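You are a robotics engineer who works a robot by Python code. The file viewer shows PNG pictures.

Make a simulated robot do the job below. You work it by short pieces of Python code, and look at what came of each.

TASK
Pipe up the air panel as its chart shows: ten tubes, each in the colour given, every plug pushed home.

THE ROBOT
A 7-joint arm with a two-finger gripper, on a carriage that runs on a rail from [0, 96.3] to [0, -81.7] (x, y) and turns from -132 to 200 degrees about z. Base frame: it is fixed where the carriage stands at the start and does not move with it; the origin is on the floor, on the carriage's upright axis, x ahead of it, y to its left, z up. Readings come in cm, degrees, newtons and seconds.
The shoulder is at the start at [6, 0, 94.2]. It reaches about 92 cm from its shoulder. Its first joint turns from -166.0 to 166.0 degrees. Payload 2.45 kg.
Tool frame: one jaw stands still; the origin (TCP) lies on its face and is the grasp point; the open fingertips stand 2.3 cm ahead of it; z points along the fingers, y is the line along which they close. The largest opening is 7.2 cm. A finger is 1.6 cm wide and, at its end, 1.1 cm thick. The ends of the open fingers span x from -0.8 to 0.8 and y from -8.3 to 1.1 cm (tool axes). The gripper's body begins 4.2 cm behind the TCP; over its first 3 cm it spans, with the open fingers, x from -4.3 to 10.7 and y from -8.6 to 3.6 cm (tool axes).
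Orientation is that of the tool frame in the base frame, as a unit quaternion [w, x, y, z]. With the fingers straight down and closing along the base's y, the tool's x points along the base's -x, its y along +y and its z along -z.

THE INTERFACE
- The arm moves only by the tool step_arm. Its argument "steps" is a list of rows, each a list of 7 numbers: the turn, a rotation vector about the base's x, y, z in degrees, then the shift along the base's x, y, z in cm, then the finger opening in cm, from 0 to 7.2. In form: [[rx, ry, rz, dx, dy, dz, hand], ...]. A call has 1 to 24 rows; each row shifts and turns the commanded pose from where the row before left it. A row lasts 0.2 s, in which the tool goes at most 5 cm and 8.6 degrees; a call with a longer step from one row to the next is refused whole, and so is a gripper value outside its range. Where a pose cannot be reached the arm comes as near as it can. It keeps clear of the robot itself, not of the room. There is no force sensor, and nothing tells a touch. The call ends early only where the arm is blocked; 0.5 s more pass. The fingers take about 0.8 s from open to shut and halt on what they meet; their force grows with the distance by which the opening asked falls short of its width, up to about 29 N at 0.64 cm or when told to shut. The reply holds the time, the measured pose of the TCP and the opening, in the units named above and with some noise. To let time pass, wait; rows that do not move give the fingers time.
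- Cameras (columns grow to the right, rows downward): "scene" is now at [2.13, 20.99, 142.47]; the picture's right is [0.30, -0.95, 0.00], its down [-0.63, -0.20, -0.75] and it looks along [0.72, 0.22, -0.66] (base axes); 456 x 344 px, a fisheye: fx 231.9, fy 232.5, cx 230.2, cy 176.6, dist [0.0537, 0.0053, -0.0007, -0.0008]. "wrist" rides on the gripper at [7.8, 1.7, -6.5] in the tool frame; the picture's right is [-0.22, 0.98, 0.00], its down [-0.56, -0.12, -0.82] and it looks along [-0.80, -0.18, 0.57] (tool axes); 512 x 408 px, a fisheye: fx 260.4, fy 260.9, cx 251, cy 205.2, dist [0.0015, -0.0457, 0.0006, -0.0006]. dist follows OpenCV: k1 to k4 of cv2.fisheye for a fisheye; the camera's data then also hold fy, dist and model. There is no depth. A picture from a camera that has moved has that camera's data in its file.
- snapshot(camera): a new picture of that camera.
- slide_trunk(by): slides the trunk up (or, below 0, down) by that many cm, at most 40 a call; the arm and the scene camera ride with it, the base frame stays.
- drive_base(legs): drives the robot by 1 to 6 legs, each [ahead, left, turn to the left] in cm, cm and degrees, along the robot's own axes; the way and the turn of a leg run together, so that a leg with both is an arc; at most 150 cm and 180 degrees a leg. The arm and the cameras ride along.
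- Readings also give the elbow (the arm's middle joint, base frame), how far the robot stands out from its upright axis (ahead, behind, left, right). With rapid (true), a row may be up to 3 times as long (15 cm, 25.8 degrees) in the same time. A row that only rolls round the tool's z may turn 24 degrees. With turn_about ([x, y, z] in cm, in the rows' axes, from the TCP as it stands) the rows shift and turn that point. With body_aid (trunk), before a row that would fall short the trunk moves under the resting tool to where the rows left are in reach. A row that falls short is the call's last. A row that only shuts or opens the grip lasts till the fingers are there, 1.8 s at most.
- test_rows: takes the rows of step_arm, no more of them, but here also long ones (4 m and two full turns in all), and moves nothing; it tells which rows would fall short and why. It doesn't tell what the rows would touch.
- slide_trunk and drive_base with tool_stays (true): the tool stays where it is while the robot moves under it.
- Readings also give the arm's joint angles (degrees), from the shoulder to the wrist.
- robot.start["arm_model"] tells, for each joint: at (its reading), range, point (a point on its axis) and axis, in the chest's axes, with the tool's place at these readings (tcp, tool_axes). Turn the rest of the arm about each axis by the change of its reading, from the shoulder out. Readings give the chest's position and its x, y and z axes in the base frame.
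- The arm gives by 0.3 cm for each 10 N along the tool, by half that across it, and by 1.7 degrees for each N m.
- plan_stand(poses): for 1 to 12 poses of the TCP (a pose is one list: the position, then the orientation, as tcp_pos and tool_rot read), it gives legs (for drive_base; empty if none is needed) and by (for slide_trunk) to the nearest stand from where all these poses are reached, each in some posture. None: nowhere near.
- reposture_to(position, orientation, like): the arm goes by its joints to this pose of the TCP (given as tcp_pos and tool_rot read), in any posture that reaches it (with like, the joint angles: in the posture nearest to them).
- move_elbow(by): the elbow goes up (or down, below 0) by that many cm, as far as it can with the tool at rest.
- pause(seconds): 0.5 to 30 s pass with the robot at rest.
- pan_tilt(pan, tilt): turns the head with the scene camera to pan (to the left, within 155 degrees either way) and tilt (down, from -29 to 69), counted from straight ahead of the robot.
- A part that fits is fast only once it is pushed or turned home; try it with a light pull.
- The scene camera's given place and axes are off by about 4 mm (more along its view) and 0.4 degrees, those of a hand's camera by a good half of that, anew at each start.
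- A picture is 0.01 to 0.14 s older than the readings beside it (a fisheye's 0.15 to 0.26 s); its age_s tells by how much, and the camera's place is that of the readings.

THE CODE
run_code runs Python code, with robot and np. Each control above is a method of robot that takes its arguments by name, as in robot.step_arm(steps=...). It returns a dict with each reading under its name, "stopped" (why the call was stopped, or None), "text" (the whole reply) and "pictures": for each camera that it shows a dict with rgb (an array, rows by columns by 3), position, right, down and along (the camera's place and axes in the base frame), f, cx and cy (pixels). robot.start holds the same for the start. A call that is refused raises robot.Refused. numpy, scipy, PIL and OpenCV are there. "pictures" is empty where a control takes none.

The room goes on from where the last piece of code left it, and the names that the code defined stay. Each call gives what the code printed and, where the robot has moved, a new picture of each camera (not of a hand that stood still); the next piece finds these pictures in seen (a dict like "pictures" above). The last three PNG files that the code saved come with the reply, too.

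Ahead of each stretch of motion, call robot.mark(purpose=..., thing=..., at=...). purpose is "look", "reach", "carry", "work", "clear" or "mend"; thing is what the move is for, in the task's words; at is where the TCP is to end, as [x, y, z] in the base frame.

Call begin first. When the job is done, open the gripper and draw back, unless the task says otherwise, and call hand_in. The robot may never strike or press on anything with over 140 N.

Request:
begin()

```text
The code runs in /workdir/runs/start0.
time: 0.0
tcp_pos: [31.57, 24.66, 131.14]
tool_rot: [0.0, 0.001, 1.0, 0.001]
width: 7.21
joint angles: [-51.9, 3.8, -9.0, 65.9, -55.2, 142.6, -12.7]
elbow: [10.22, 4.63, 134.58]
trunk travel left (down, up): [-42.5, 16.5]
robot x, y, heading: [-0.03, -0.01, -0.1]
stands out: [37.0, 22.8, 117.3, 102.7]
chest position: [-0.08, -0.07, 94.25]
chest axes: [[1.0, 0.0, 0.0], [0.0, 1.0, 0.0], [0.0, 0.0, 1.0]]
head pan, tilt: [17.3, 41.2]
at 0 s; pictures: scene, wrist
```

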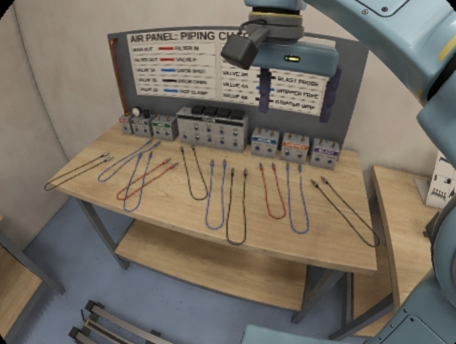

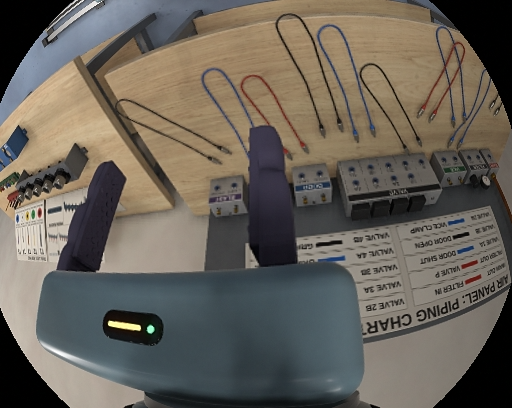

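```python
import cv2, os
from PIL import Image
s=robot.start
print(s.keys())
for k,v in s.items():
    if k not in('pictures','text'): print(k,v)
for c,p in s['pictures'].items():
    print(c,{k:v for k,v in p.items() if k!='rgb'})
def save(img,name,sc=3,box=None):
    if box is not None:
        x0,y0,x1,y1=box; img=img[y0:y1,x0:x1]
    im=cv2.resize(img,None,fx=sc,fy=sc,interpolation=cv2.INTER_CUBIC)
    Image.fromarray(im).save(name)
save(s['pictures']['scene']['rgb'],'a.png',3)
save(s['pictures']['wrist']['rgb'][::-1,::-1].copy(),'b.png',3)
print(os.getcwd(), os.listdir('.'))
```

```text
dict_keys(['stopped', 'text', 'time', 'tcp_pos', 'tool_rot', 'width', 'joint angles', 'elbow', 'trunk travel left (down, up)', 'robot x, y, heading', 'stands out', 'chest position', 'chest axes', 'head pan, tilt', 'pictures', 'arm_model'])
stopped None
time 0.0
tcp_pos [31.57, 24.66, 131.14]
tool_rot [0.0, 0.001, 1.0, 0.001]
width 7.21
joint angles [-51.9, 3.8, -9.0, 65.9, -55.2, 142.6, -12.7]
elbow [10.22, 4.63, 134.58]
trunk travel left (down, up) [-42.5, 16.5]
robot x, y, heading [-0.03, -0.01, -0.1]
stands out [37.0, 22.8, 117.3, 102.7]
chest position [-0.08, -0.07, 94.25]
chest axes [[1.0, 0.0, 0.0], [0.0, 1.0, 0.0], [0.0, 0.0, 1.0]]
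head pan, tilt [17.3, 41.2]
arm_model {'at': [-51.91, 3.85, -9.02, 65.92, -55.25, 142.65, -12.74], 'range': [[-164.0, 164.0], [-84.0, 118.0], [-147.0, 147.0], [2.0, 147.0], [-164.0, 164.0], [-164.0, 164.0], [-172.0, 172.0]], 'point': [[6.0, 0.0, -16.84], [6.0, 0.0, 0.0], [6.5, 0.64, 12.15], [10.48, 4.74, 40.24], [16.58, 10.52, 47.43], [31.66, 24.65, 55.07], [31.66, 24.66, 48.07]], 'axis': [[0.0, 0.0, -1.0], [-0.7871, 0.6169, 0.0], [0.0414, 0.0528, 0.9977], [-0.6809, 0.7323, -0.0105], [0.6845, 0.6413, 0.3467], [0.1917, 0.8451, -0.4991], [0.0, 0.0013, -1.0]], 'slides': [False, False, False, False, False, False, False], 'tcp': [31.66, 24.68, 36.91], 'tool_axes': [[-1.0, 0.0009, 0.0], [0.0009, 1.0, 0.0013], [0.0, 0.0013, -1.0]]}
scene {'position': array([  2.13,  20.99, 142.47]), 'right': array([ 0.2971, -0.9548,  0.    ]), 'down': array([-0.629 , -0.1957, -0.7524]), 'along': array([ 0.7184,  0.2236, -0.6587]), 'f': 231.9, 'cx': 230.2, 'cy': 176.6, 'fy': 232.5, 'dist': array([ 0.0537,  0.0053, -0.0007, -0.0008]), 'model': 'fisheye', 'age_s': 0.239}
wrist {'position': array([ 23.93,  26.38, 137.53]), 'right': array([0.2186, 0.9758, 0.0018]), 'down': array([ 0.5593, -0.1268,  0.8192]), 'along': array([ 0.7996, -0.178 , -0.5735]), 'f': 260.4, 'cx': 251.0, 'cy': 205.2, 'fy': 260.9, 'dist': array([ 0.0015, -0.0457,  0.0006, -0.0006]), 'model': 'fisheye', 'age_s': 0.219}
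/workdir/runs/start0 ['now.json', '.link', '.new', 'a.png', '.mark', '.shown', 'printed.txt', 'pics', 'b.png']
at 0 s; pictures: a.png, b.png
```

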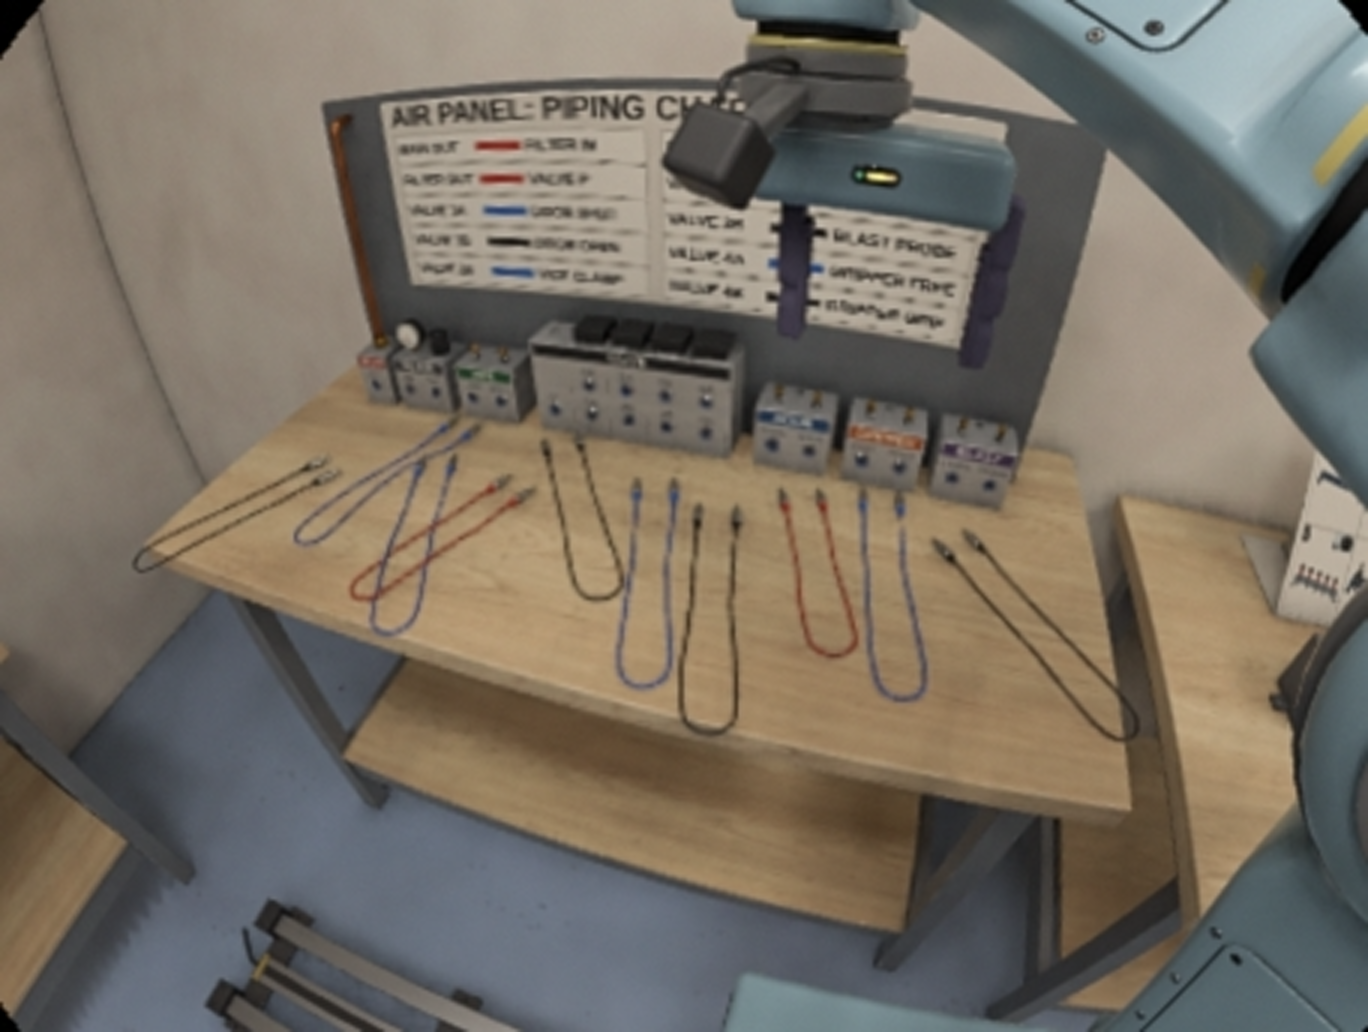

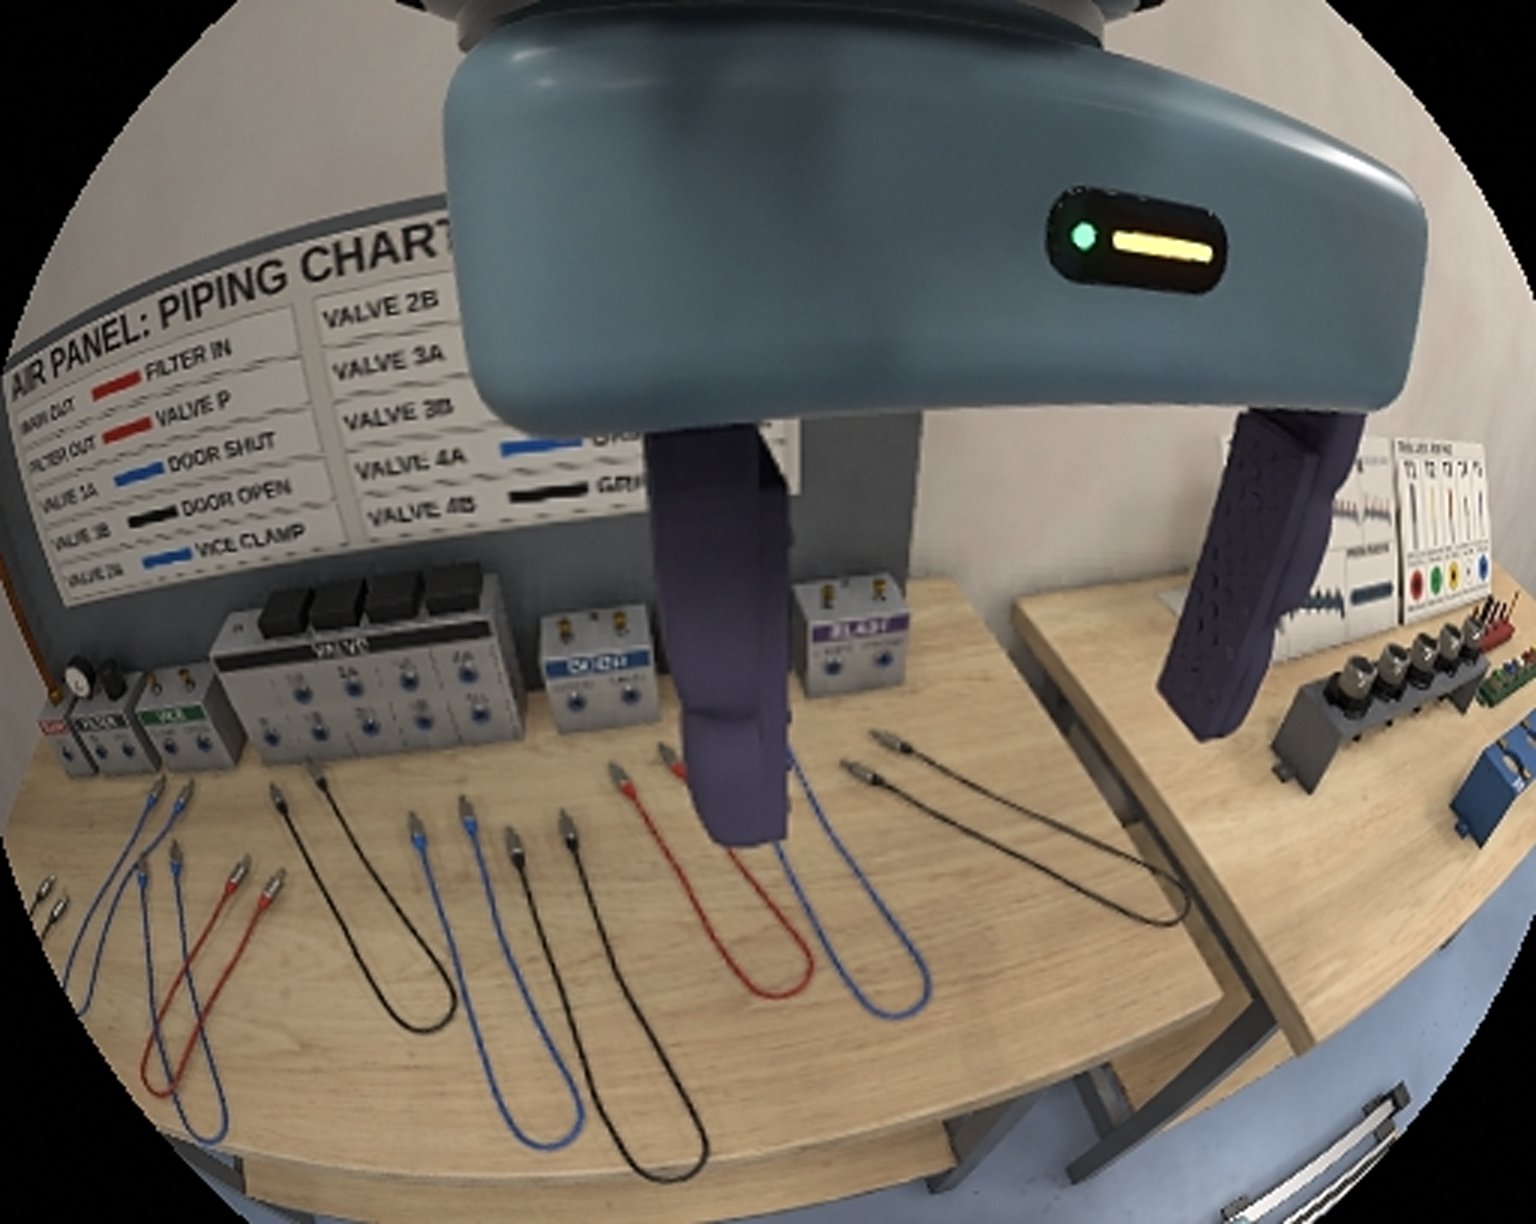

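```python
from scipy.spatial.transform import Rotation as Rot
from scipy.optimize import least_squares
np.set_printoptions(precision=2,suppress=True,linewidth=160)
def camR(p): 
    R=np.array([p['right'],p['down'],p['along']],float)
    U,_,Vt=np.linalg.svd(R); return U@Vt
def proj(p,X):
    X=np.atleast_2d(np.array(X,float)); c=(X-p['position'])@camR(p).T
    r=np.hypot(c[:,0],c[:,1]); th=np.arctan2(r,c[:,2]); k=p['dist']
    td=th*(1+k[0]*th**2+k[1]*th**4+k[2]*th**6+k[3]*th**8)
    s=td/np.maximum(r,1e-9)
    return np.stack([p['f']*c[:,0]*s+p['cx'],p['fy']*c[:,1]*s+p['cy']],1)
def ray(p,uv):
    uv=np.atleast_2d(np.array(uv,float)); x=(uv[:,0]-p['cx'])/p['f']; y=(uv[:,1]-p['cy'])/p['fy']
    td=np.hypot(x,y); th=td.copy(); k=p['dist']
    for i in range(12):
        f=th*(1+k[0]*th**2+k[1]*th**4+k[2]*th**6+k[3]*th**8)-td
        df=1+3*k[0]*th**2+5*k[1]*th**4+7*k[2]*th**6+9*k[3]*th**8
        th=th-f/df
    s=np.sin(th)/np.maximum(td,1e-9)
    return np.stack([x*s,y*s,np.cos(th)],1)@camR(p)
def onplane(p,uv,val,ax=2):
    d=ray(p,uv); t=(val-p['position'][ax])/d[:,ax]
    return p['position']+d*t[:,None]
def tri(obs):
    A=np.zeros((3,3));b=np.zeros(3)
    for p,uv in obs:
        d=ray(p,uv)[0]; M=np.eye(3)-np.outer(d,d); A+=M; b+=M@p['position']
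    X=np.linalg.solve(A,b)
    return X,[float(np.round(np.linalg.norm(proj(p,X)[0]-uv),2)) for p,uv in obs]
def snap(cam,n=4):
    ps=[robot.snapshot(camera=cam)['pictures'][cam] for i in range(n)]
    p=dict(ps[-1]); p['rgb']=np.mean([q['rgb'].astype(float) for q in ps],0).round().astype(np.uint8)
    for k in('position','right','down','along'): p[k]=np.mean([q[k] for q in ps],0)
    return p
def zoom(p,name,box=None,sc=4,flip=False,pts=None,step=10):
    img=p['rgb']; H,W=img.shape[:2]
    x0,y0,x1,y1=box if box is not None else (0,0,W,H)
    x0=max(0,int(x0));y0=max(0,int(y0));x1=min(W,int(x1));y1=min(H,int(y1))
    im=cv2.resize(img[y0:y1,x0:x1],None,fx=sc,fy=sc,interpolation=cv2.INTER_CUBIC)
    if flip: im=im[::-1,::-1].copy()
    def m(u,v):
        a=(u-x0+.5)*sc-.5;b=(v-y0+.5)*sc-.5
        if flip: a=im.shape[1]-1-a;b=im.shape[0]-1-b
        return int(round(a)),int(round(b))
    for u in range((x0//step+1)*step,x1,step):
        a,_=m(u,0); cv2.line(im,(a,0),(a,8),(255,255,0),1); cv2.putText(im,str(u),(a-12,20),0,.38,(255,255,0),1)
    for v in range((y0//step+1)*step,y1,step):
        _,b=m(0,v); cv2.line(im,(0,b),(8,b),(255,255,0),1); cv2.putText(im,str(v),(10,b+4),0,.38,(255,255,0),1)
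    if pts is not None:
        for u,v in pts: cv2.drawMarker(im,m(u,v),(0,255,0),cv2.MARKER_CROSS,9,1)
    Image.fromarray(im).save(name)
S0=snap('scene',8); W0=snap('wrist',8)
zoom(S0,'a.png',(100,20,350,180),6)
zoom(W0,'b.png',(190,90,512,240),5,flip=True)
print(robot.snapshot(camera='scene')['text'])
```

```text
taken
at 0 s; pictures: a.png, b.png
```

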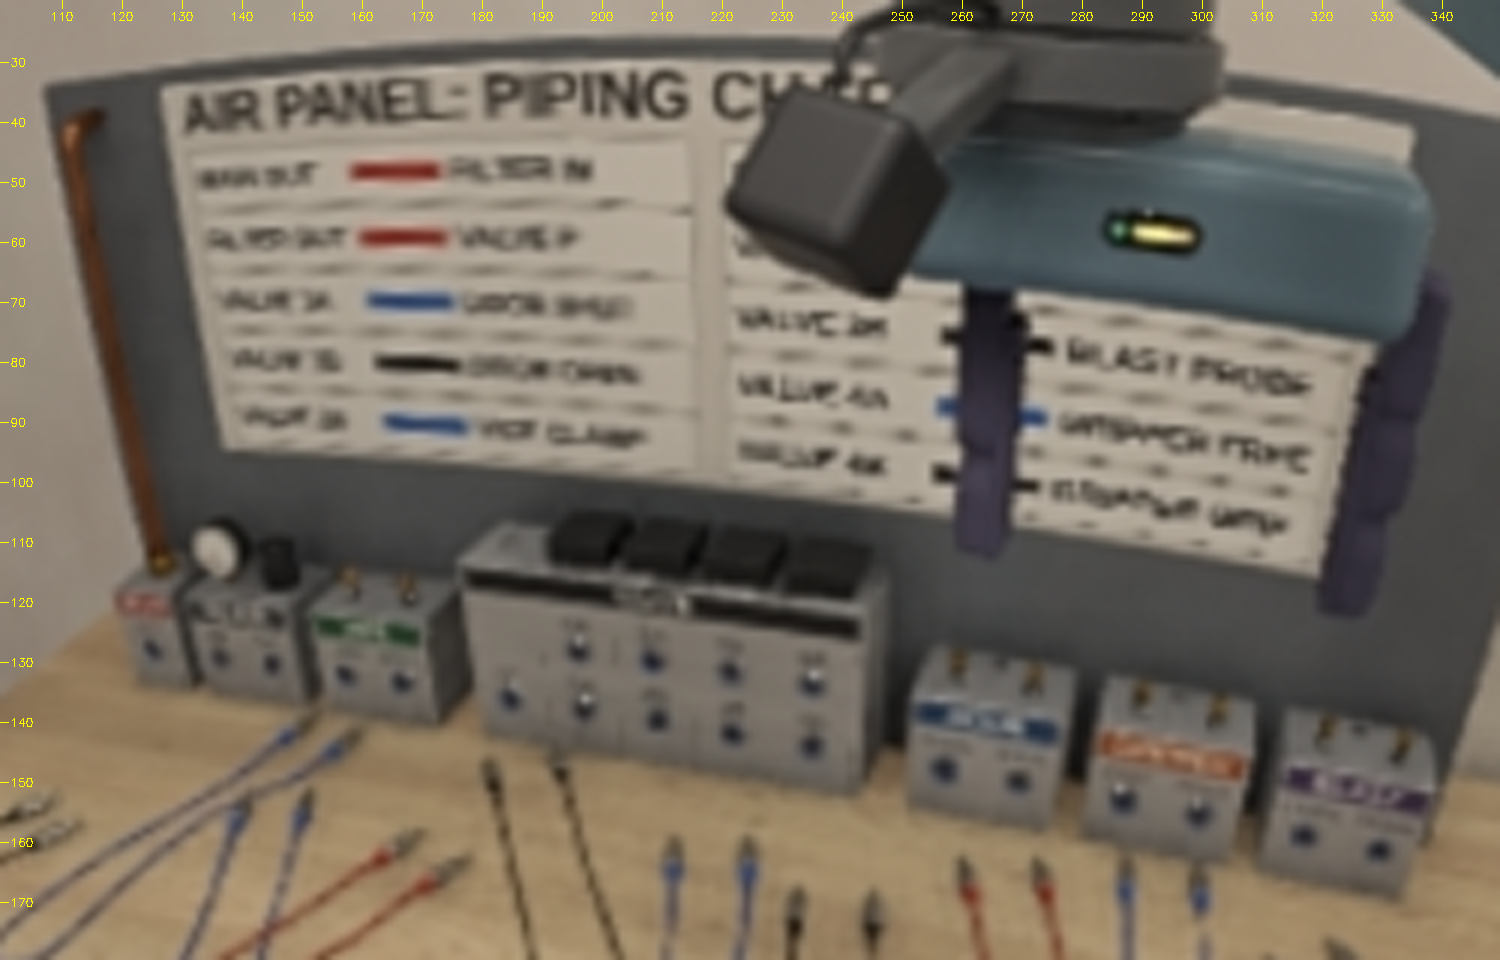

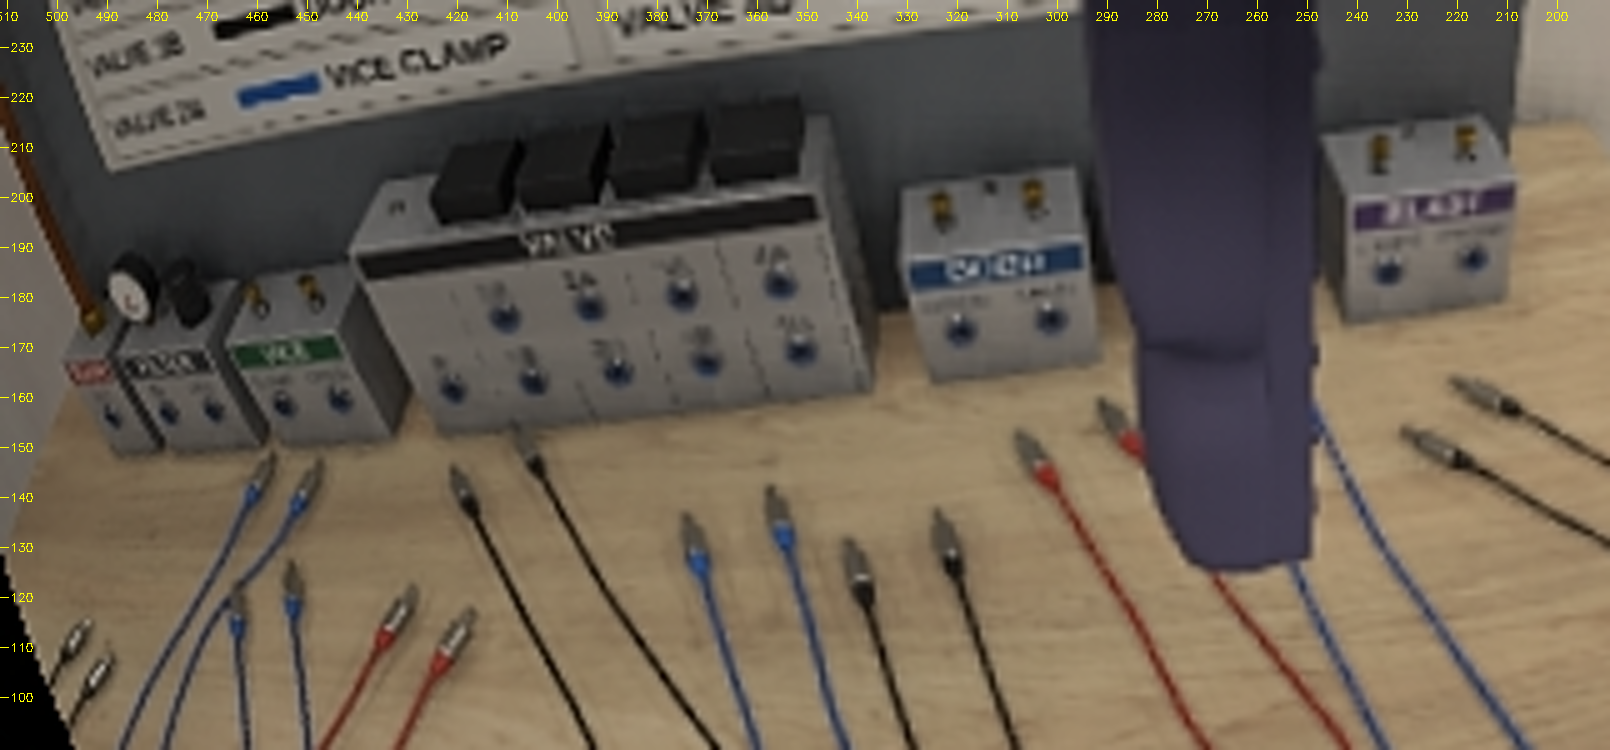

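```python
pairs={'main':((125,127.8),(488.8,156.3)),'fin':((136.4,129),(477.8,157)),'fout':((145,130.3),(468.6,157.4)),
'v1':((157.3,132),(454.6,158.2)),'v2':((166.6,133.3),(443.4,159.6)),
'P':((184.8,136),(420.8,161.4)),'1A':((196,127.7),(410.3,175.7)),'1B':((197,137.5),(404.6,163)),
'2A':((208.4,129.7),(393.4,177.7)),'2B':((209.2,139.6),(387.8,165)),'3A':((221.3,131.5),(374.8,180)),'3B':((221.7,141.7),(370,166.8)),
'4A':((235,133.3),(355.2,182.6)),'4B':((234.9,143.9),(351.3,169.2)),'d1':((257,147.8),(319.3,173.2)),'d2':((269.3,149.8),(301.2,175.6)),
'b1':((317,158.8),(233.7,185)),'b2':((329.5,161.2),(216.6,187.8)),
'tipB1':((211.8,159),(374.2,136.6)),'tipB2':((224.3,159),(357.2,142.2)),'tipK1':((232.5,167.5),(341.8,131.8)),'tipK2':((245.2,168),(323.9,137.5)),'tipR':((260,162.5),(307.4,153.3)),
'tipR1':((170.5,158.6),(428.6,122)),'tipbl':((152.5,139),(456.8,148.6))}
for k,(a,b) in pairs.items():
    X,e=tri([(S0,a),(W0,b)]); print(k,X,e)
```

```text
main [ 81.06 101.94  88.59] [0.11, 0.14]
fin [80.17 93.51 89.38] [0.06, 0.08]
fout [80.12 88.17 89.32] [0.02, 0.02]
v1 [79.81 80.73 89.51] [0.12, 0.16]
v2 [80.7  76.23 88.93] [0.14, 0.19]
P [79.63 66.08 89.7 ] [0.11, 0.15]
1A [78.99 59.76 95.12] [0.3, 0.41]
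1B [78.53 59.52 90.64] [0.23, 0.31]
2A [79.18 54.27 94.93] [0.23, 0.33]
2B [79.18 54.19 90.15] [0.21, 0.3]
3A [78.6  48.36 95.37] [0.41, 0.59]
3B [78.71 48.39 90.45] [0.28, 0.4]
4A [77.48 42.32 96.25] [0.39, 0.56]
4B [78.81 42.75 90.42] [0.22, 0.31]
d1 [78.62 33.49 90.55] [0.2, 0.28]
d2 [77.82 28.4  91.22] [0.25, 0.36]
b1 [77.29  9.62 91.64] [0.11, 0.15]
b2 [77.08  4.71 91.87] [0.18, 0.24]
tipB1 [70.75 49.88 86.86] [0.41, 0.59]
tipB2 [71.92 44.95 87.13] [0.51, 0.73]
tipK1 [67.45 40.3  87.39] [0.28, 0.41]
tipK2 [68.7  35.61 87.33] [0.42, 0.6]
tipR [73.11 30.89 87.81] [0.29, 0.42]
tipR1 [67.59 67.55 85.68] [0.25, 0.34]
tipbl [80.36 85.01 84.75] [0.13, 0.16]
at 0 s; pictures: none, as the robot has not moved
```

```python
def ortho(p,name,z=86.3,xr=(25,90),yr=(-25,125),sc=10,ret=False,pts=None,step=5):
    xs=np.arange(xr[1],xr[0],-1/sc); ys=np.arange(yr[1],yr[0],-1/sc)
    X,Y=np.meshgrid(xs,ys,indexing='ij'); P=np.stack([X.ravel(),Y.ravel(),np.full(X.size,z)],1)
    uv=proj(p,P).astype(np.float32).reshape(X.shape+(2,))
    im=cv2.remap(p['rgb'],uv[...,0],uv[...,1],cv2.INTER_CUBIC)
    if ret: return im
    for y in range(int(np.ceil(yr[0]/step))*step,int(yr[1]),step):
        a=int((yr[1]-y)*sc); cv2.line(im,(a,0),(a,8),(255,255,0),1); cv2.putText(im,str(y),(a-10,20),0,.4,(255,255,0),1)
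    for x in range(int(np.ceil(xr[0]/step))*step,int(xr[1]),step):
        b=int((xr[1]-x)*sc); cv2.line(im,(0,b),(8,b),(255,255,0),1); cv2.putText(im,str(x),(10,b+4),0,.4,(255,255,0),1)
    if pts is not None:
        for q in pts: cv2.drawMarker(im,(int(round((yr[1]-q[1])*sc)),int(round((xr[1]-q[0])*sc))),(0,255,0),cv2.MARKER_CROSS,9,1)
    Image.fromarray(im).save(name)
ortho(S0,'a.png'); ortho(W0,'b.png')
```

```text
at 0 s; pictures: a.png, b.png
```

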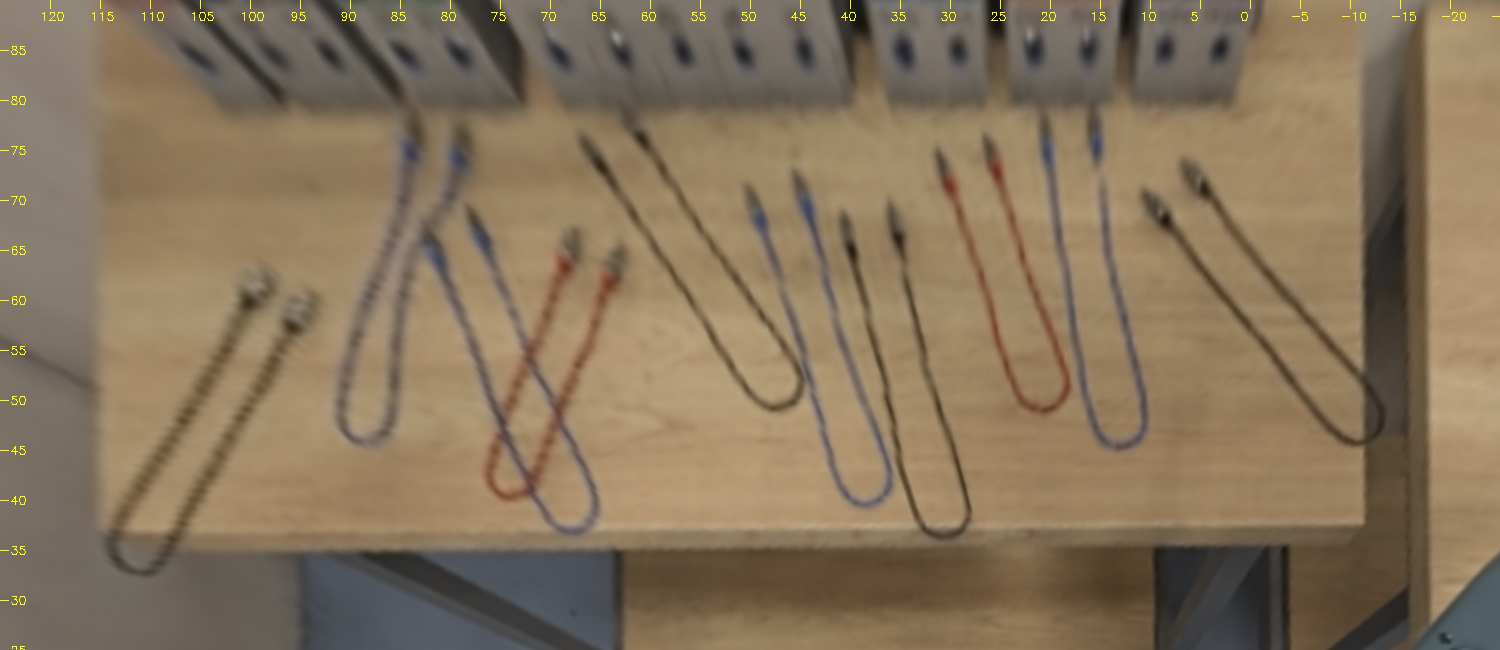

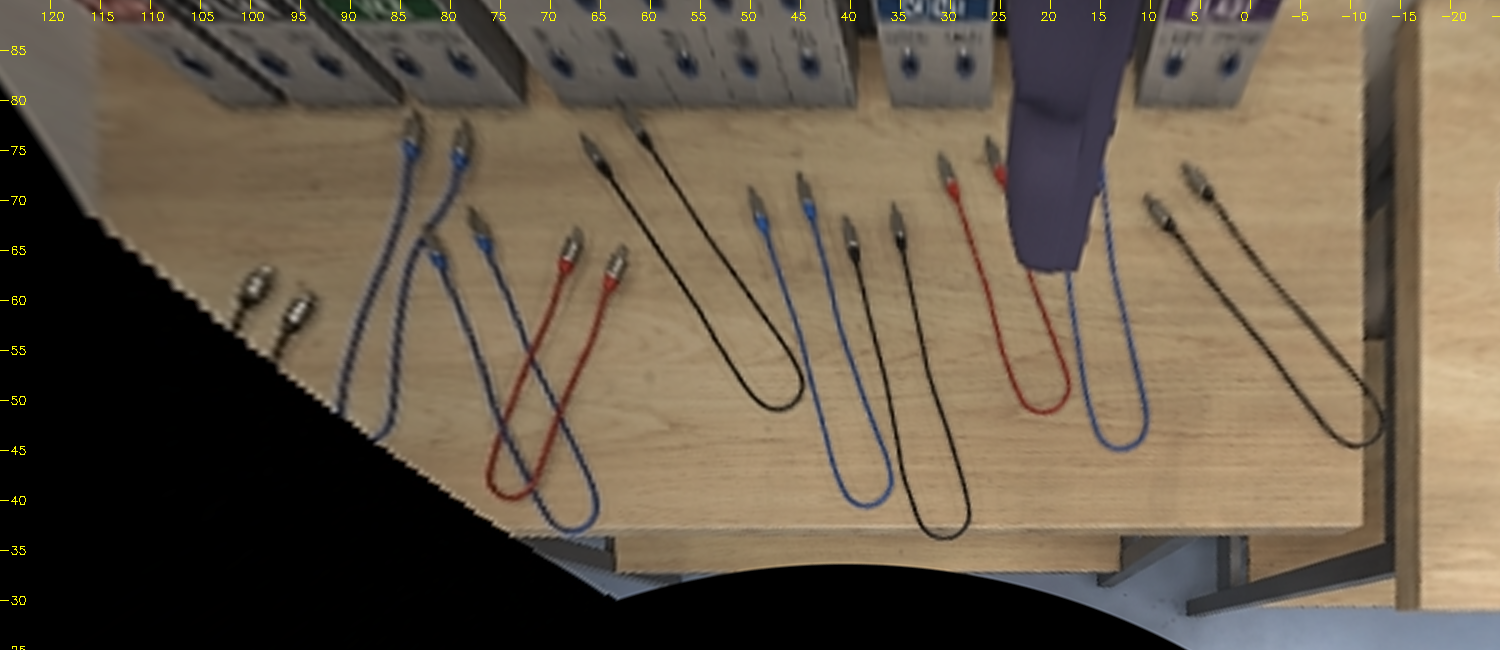

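```python
import time
def q2R(q): return Rot.from_quat([q[1],q[2],q[3],q[0]]).as_matrix()
def R2q(R):
    q=Rot.from_matrix(R).as_quat(); return [float(q[3]),float(q[0]),float(q[1]),float(q[2])]
Rdown=np.diag([-1.,1,-1])
def toolR(tilt,yaw=0,roll=0):
    return Rot.from_euler('z',yaw,degrees=True).as_matrix()@Rot.from_euler('x',roll,degrees=True).as_matrix()@Rot.from_euler('y',-tilt,degrees=True).as_matrix()@Rdown
print(toolR(25))
st=robot.start
R0=q2R(st['tool_rot']);p0=np.array(st['tcp_pos'])
T=[(0,0,0),(.8,0,2.3),(.8,1.1,2.3),(-.8,1.1,2.3),(-.8,0,2.3),(.8,-7.2,2.3),(.8,-8.3,2.3),(-.8,-7.2,2.3),(7.8,1.7,-6.5),(4.3,3.6,-4.2),(4.3,-8.6,-4.2),(10.7,1.7,-4.2),(10.7,1.7,-7.2),(3,-8.3,-4.2),(3,3.3,-4.2)]
T=np.array(T);Pw=p0+T@R0.T
zoom(S0,'a.png',(210,10,350,130),9,pts=proj(S0,Pw))
zoom(W0,'b.png',(0,80,400,408),3,flip=True,pts=proj(W0,Pw[[0,1,2,3,4,5,6,7,9,10,13,14]]),step=20)
for ys in [(3,49),(3,62),(42,101),(26,88)]:
    print(ys,robot.plan_stand(poses=[[77,y,92]+R2q(toolR(25)) for y in ys]))
```

```text
[[-0.91  0.    0.42]
 [ 0.    1.    0.  ]
 [-0.42  0.   -0.91]]
(3, 49) {'stopped': None, 'text': 'legs: [[0.0, 22.48, 0.0]]\nby: 10.0', 'legs': [[0.0, 22.48, 0.0]], 'by': 10.0, 'pictures': {}}
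(3, 62) {'stopped': None, 'text': 'legs: None\nby: None', 'legs': None, 'by': None, 'pictures': {}}
(42, 101) {'stopped': None, 'text': 'legs: None\nby: None', 'legs': None, 'by': None, 'pictures': {}}
(26, 88) {'stopped': None, 'text': 'legs: None\nby: None', 'legs': None, 'by': None, 'pictures': {}}
at 0 s; pictures: scene, wrist, a.png, b.png
```

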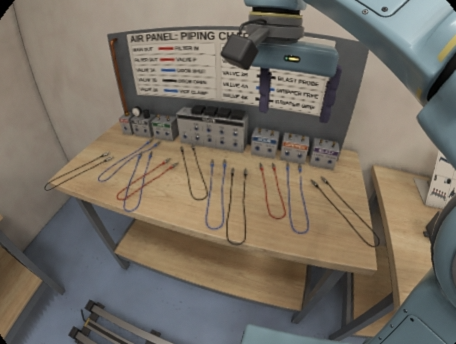

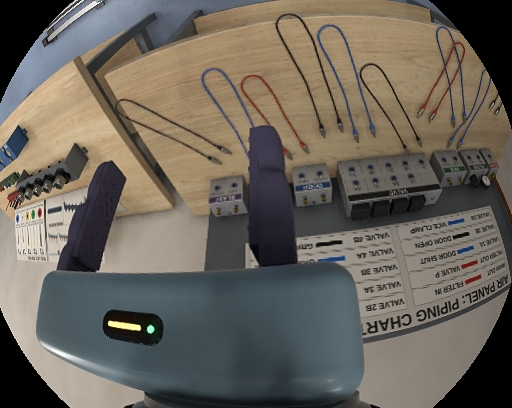

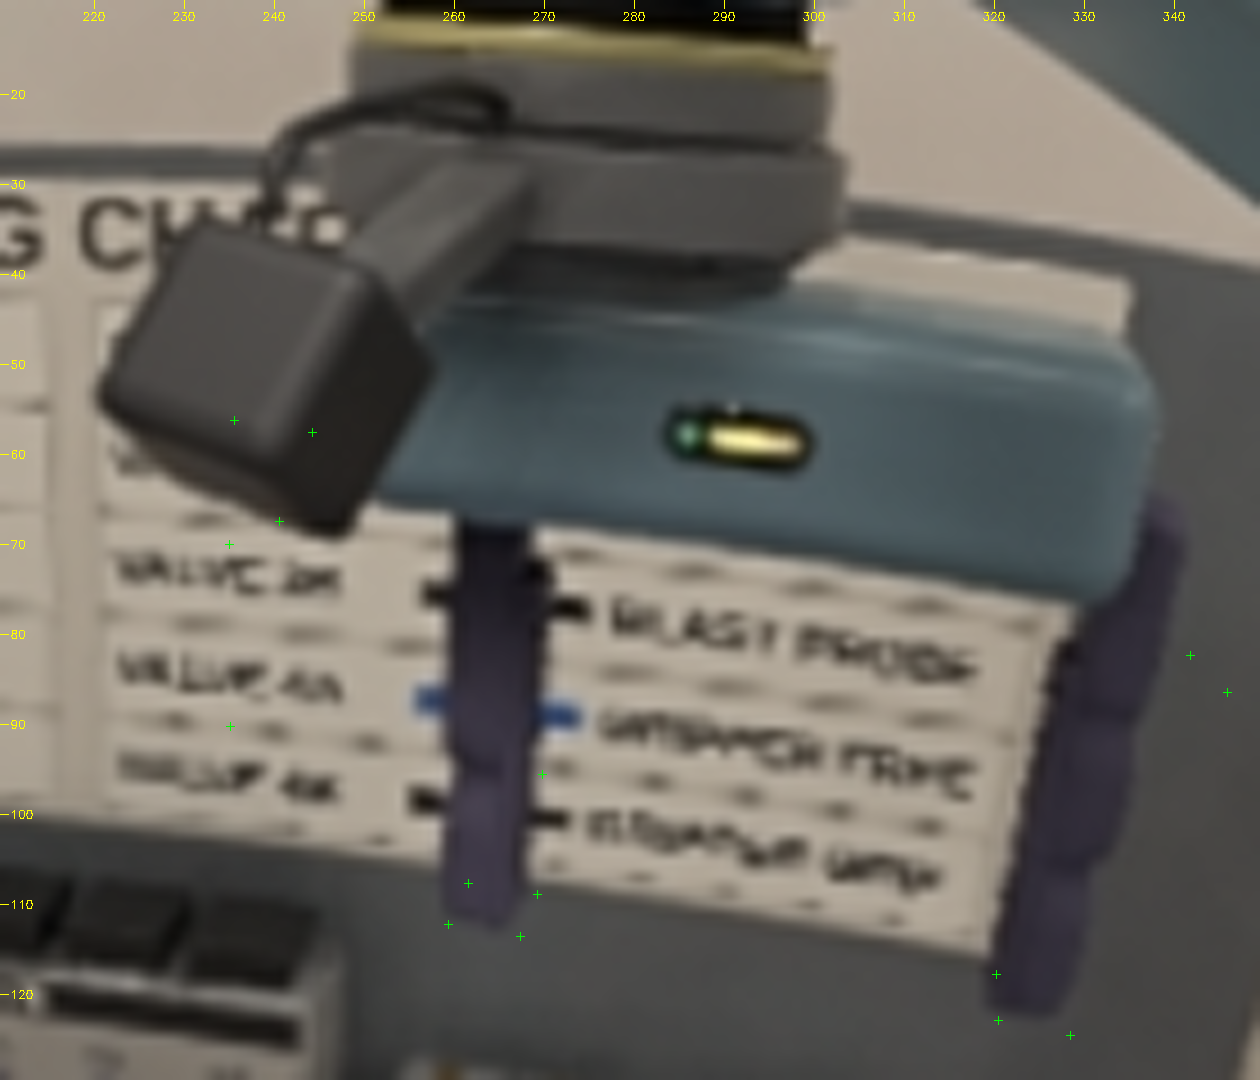

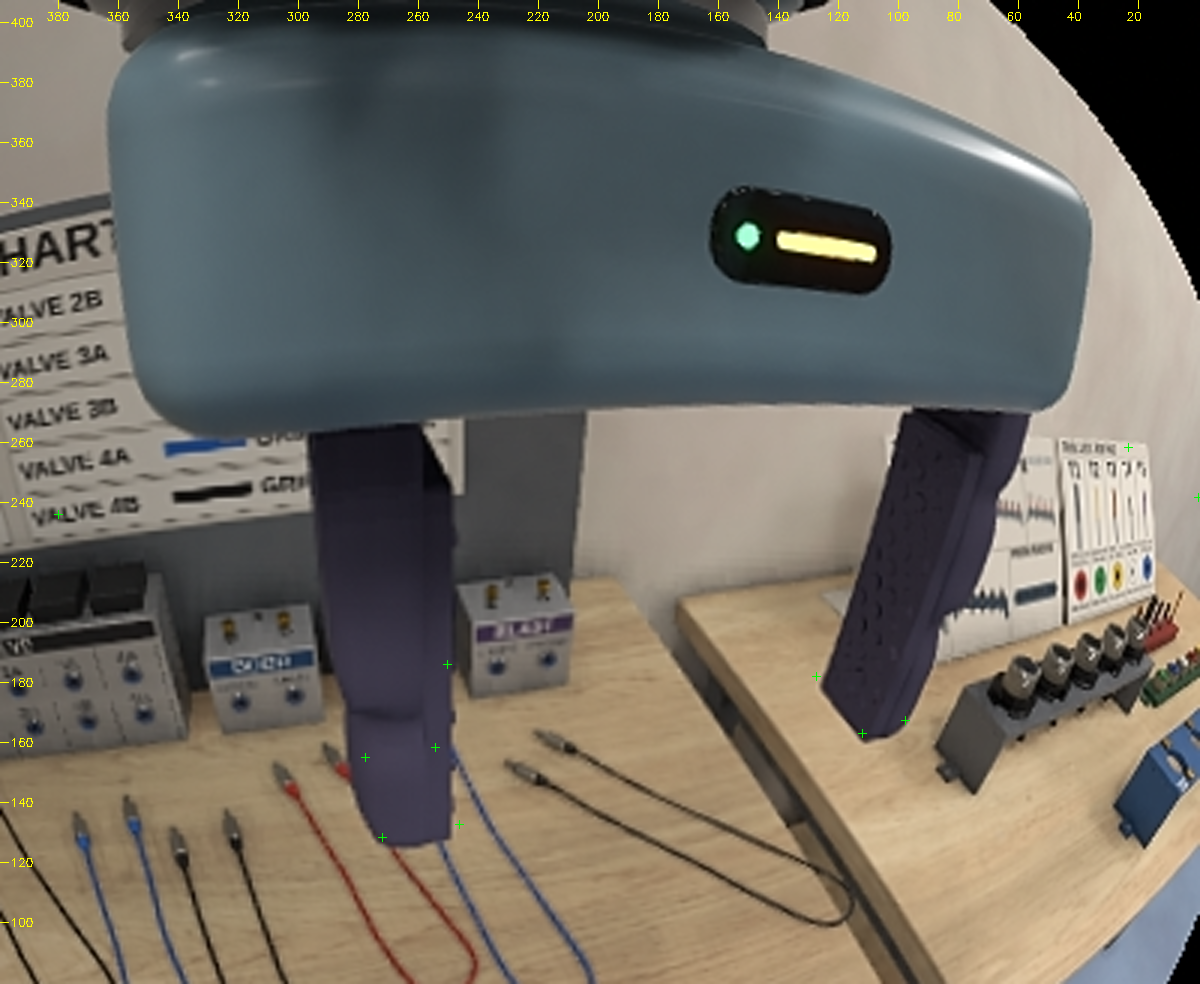

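```python
X,e=tri([(S0,(286,57.8)),(W0,(150.3,329))]); print('LED in tool',R0.T@(X-p0),e)
# traced from top view (pixel of the ortho: col,row) from left plug tip to right plug tip
tr={'K1':[(268,266),(250,300),(190,405),(125,515),(113,550),(140,574),(165,558),(210,460),(292,320),(310,290)],
'B1':[(416,113),(411,152),(400,220),(365,310),(342,400),(348,432),(370,442),(392,420),(400,310),(420,245),(460,165),(464,120)],
'B2':[(424,222),(436,258),(470,340),(505,440),(545,510),(572,531),(597,505),(580,460),(525,345),(485,243),(472,207)],
'R1':[(577,229),(566,265),(535,345),(500,430),(489,478),(510,497),(535,480),(565,395),(610,285),(621,247)],
'K2':[(584,135),(603,168),(690,300),(750,395),(780,409),(802,385),(785,345),(700,225),(643,140),(625,108)],
'B3':[(751,186),(761,222),(800,340),(835,475),(865,505),(891,480),(875,420),(835,305),(808,210),(799,172)],
'K3':[(845,213),(853,252),(885,380),(908,490),(943,537),(969,510),(955,455),(925,355),(900,240),(894,201)],
'R2':[(940,150),(951,188),(985,290),(1012,385),(1043,411),(1069,385),(1055,335),(1020,250),(997,172),(989,135)],
'B4':[(1045,112),(1048,152),(1068,270),(1090,410),(1118,448),(1146,418),(1135,360),(1108,250),(1097,148),(1093,110)],
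'K4':[(1146,191),(1168,222),(1260,335),(1325,425),(1360,443),(1383,412),(1360,375),(1280,285),(1206,190),(1183,160)]}
from scipy.interpolate import splprep,splev
N=36
def resamp(P,n=N):
    t,u=splprep(np.array(P,float).T,s=0,k=2); Q=np.array(splev(np.linspace(0,1,600),t)).T
    s=np.r_[0,np.cumsum(np.linalg.norm(np.diff(Q,axis=0),axis=1))]
    return np.stack([np.interp(np.linspace(0,s[-1],n),s,Q[:,i]) for i in range(Q.shape[1])],1),s[-1]
shape0={};Ls={}
for k,v in tr.items():
    P=[(90-r/10,125-c/10) for c,r in v]; shape0[k],Ls[k]=resamp(P)
print({k:round(v,1) for k,v in Ls.items()})
import os; print(os.cpu_count())
import importlib.util as iu; print([ (m,iu.find_spec(m) is not None) for m in('numba','matplotlib','torch')])
```

```text
LED in tool [ 2.48 -1.77 -5.77] [0.17, 0.79]
{'K1': np.float64(70.0), 'B1': np.float64(70.4), 'B2': np.float64(71.2), 'R1': np.float64(57.7), 'K2': np.float64(70.9), 'B3': np.float64(70.8), 'K3': np.float64(70.5), 'R2': np.float64(59.2), 'B4': np.float64(70.9), 'K4': np.float64(70.0)}
2
[('numba', False), ('matplotlib', False), ('torch', False)]
at 0 s; pictures: none, as the robot has not moved
```

```python
ports0={'MAIN':(100.8,3.7),'FIN':(93,3.7),'FOUT':(87.7,3.7),'VCL':(80.5,3.7),'VOP':(75.3,3.7),'P':(66,3.7),'1B':(60,3.7),'2B':(54.3,3.7),'3B':(48.5,3.7),'4B':(42.7,3.7),
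'1A':(60,8.6),'2A':(54.3,8.6),'3A':(48.5,8.6),'4A':(42.7,8.6),'DOP':(33.3,3.7),'DSH':(28,3.7),'GGR':(21,3.7),'GFR':(15.7,3.7),'BCH':(8.5,3.7),'BPR':(3,3.7)}
jobs={'R':[('MAIN','FIN'),('FOUT','P')],'B':[('1A','DSH'),('VCL','2A'),('3A','BCH'),('4A','GFR')],'K':[('1B','DOP'),('VOP','2B'),('3B','BPR'),('4B','GGR')]}
def simstage(X,ds,ytgt,ztgt,fixed_other,Lg=4.,mu=.5,T=2.6,lift=5.):
    # X (n,N,3); driven end = index 0
    X=X.copy(); n=len(X); V=np.zeros_like(X); dt=1e-3; m=np.ones(N); m[[0,1,2,-1,-2,-3]]=2.
    ds=ds[:,None,None]; EI=Lg**3*981/2; kb=np.ones(N-2)*EI/8; kb[[0,-1]]*=5
    c0=X[:,1].copy(); d=X[:,0]-X[:,2]; h0=np.arctan2(d[:,1],d[:,0]); Xf=X[:,-3:].copy()
    c1=np.stack([np.full(n,78.3),ytgt,ztgt],1); ns=int(T/dt)
    sm=lambda a:(lambda b:b*b*(3-2*b))(np.clip(a,0,1))
    for i in range(ns+400):
        t=i/ns; a=sm(t/.15); b=sm((t-.1)/.7); c=sm((t-.8)/.2)
        pre=c1-[4,0,0]; P=c0+(pre-c0)*b; P[:,0]+=4*c
        P[:,2]=(lift*a)*(1-b)+ztgt*b
        h=h0*(1-b); u=np.stack([np.cos(h),np.sin(h),0*h],1)*ds[:,0]
        X[:,0]=P+u;X[:,1]=P;X[:,2]=P-u;V[:,:3]=0
        if fixed_other: X[:,-3:]=Xf; V[:,-3:]=0
        D=np.diff(X,axis=1); l=np.linalg.norm(D,axis=2,keepdims=True); f=3e5*(l-ds)*D/l
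        F=np.zeros_like(X); F[:,:-1]+=f; F[:,1:]-=f
        B=(X[:,:-2]-2*X[:,1:-1]+X[:,2:])*kb[None,:,None]; F[:,:-2]-=B;F[:,1:-1]+=2*B;F[:,2:]-=B
        V+=dt*(F/m[None,:,None]); V[...,2]-=981*dt; V*=.99
        pen=np.maximum(0,-(X[...,2]+dt*V[...,2]))/dt; V[...,2]+=pen
        sp=np.linalg.norm(V[...,:2],axis=2); V[...,:2]*=(np.maximum(0,sp-mu*pen)/np.maximum(sp,1e-9))[...,None]
        X+=dt*V; X[:,3:-3,0]=np.minimum(X[:,3:-3,0],79.)
    return X
def allcases(shapes,Lg=4.,mu=.5):
    cases=[]
    for k in shapes:
        for j in jobs[k[0]]:
            for e in(0,1):
                for o in(0,1): cases.append((k,e,j[o],j[1-o]))   # tube, first end (0 left), its port, other port
    X=np.array([np.c_[shapes[k][::(1 if e==0 else -1)],np.zeros(N)] for k,e,a,b in cases]); ds=np.array([Ls[c[0]]/(N-1) for c in cases])
    X1=simstage(X,ds,np.array([ports0[c[2]][0] for c in cases]),np.array([ports0[c[2]][1] for c in cases]),False,Lg,mu)
    X2=simstage(X1[:,::-1],ds,np.array([ports0[c[3]][0] for c in cases]),np.array([ports0[c[3]][1] for c in cases]),True,Lg,mu)[:,::-1]
    return cases,X,X1,X2
t=time.time(); cases,XA,XB,XC=allcases(shape0); print(time.time()-t,len(cases),np.isfinite(XC).all())
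col={'K':(0,0,0),'B':(30,80,220),'R':(220,30,30)}
def draw(items,sc=5,txt=''):
    im=np.full((60*sc,140*sc,3),235,np.uint8)
    cv2.line(im,(0,int(5.6*sc)),(im.shape[1],int(5.6*sc)),(120,120,120),1)
    for k,P in items:
        q=np.stack([(120-P[:,1])*sc,(85-P[:,0])*sc],1).round().astype(np.int32)
        cv2.polylines(im,[q],False,col[k[0]],1,cv2.LINE_AA); cv2.polylines(im,[q[:3],q[-3:]],False,col[k[0]],4,cv2.LINE_AA)
    cv2.putText(im,txt,(5,15),0,.5,(0,100,0),1); return im
sel=[('R2',0,'P','FOUT'),('R2',0,'FOUT','P'),('K1',1,'2B','VOP'),('K4',1,'BPR','3B'),('B2',1,'1A','DSH'),('R1',0,'MAIN','FIN')]
ims=[draw([(c[0],XA[cases.index(c)]),('B',XB[cases.index(c)]),('K' if c[0][0]=='R' else 'R',XC[cases.index(c)])],txt=str(c)) for c in sel]
Image.fromarray(np.vstack([np.hstack(ims[i:i+2]) for i in(0,2,4)])).save('a.png')
```

```text
7.700490951538086 144 True
at 0 s; pictures: a.png
```

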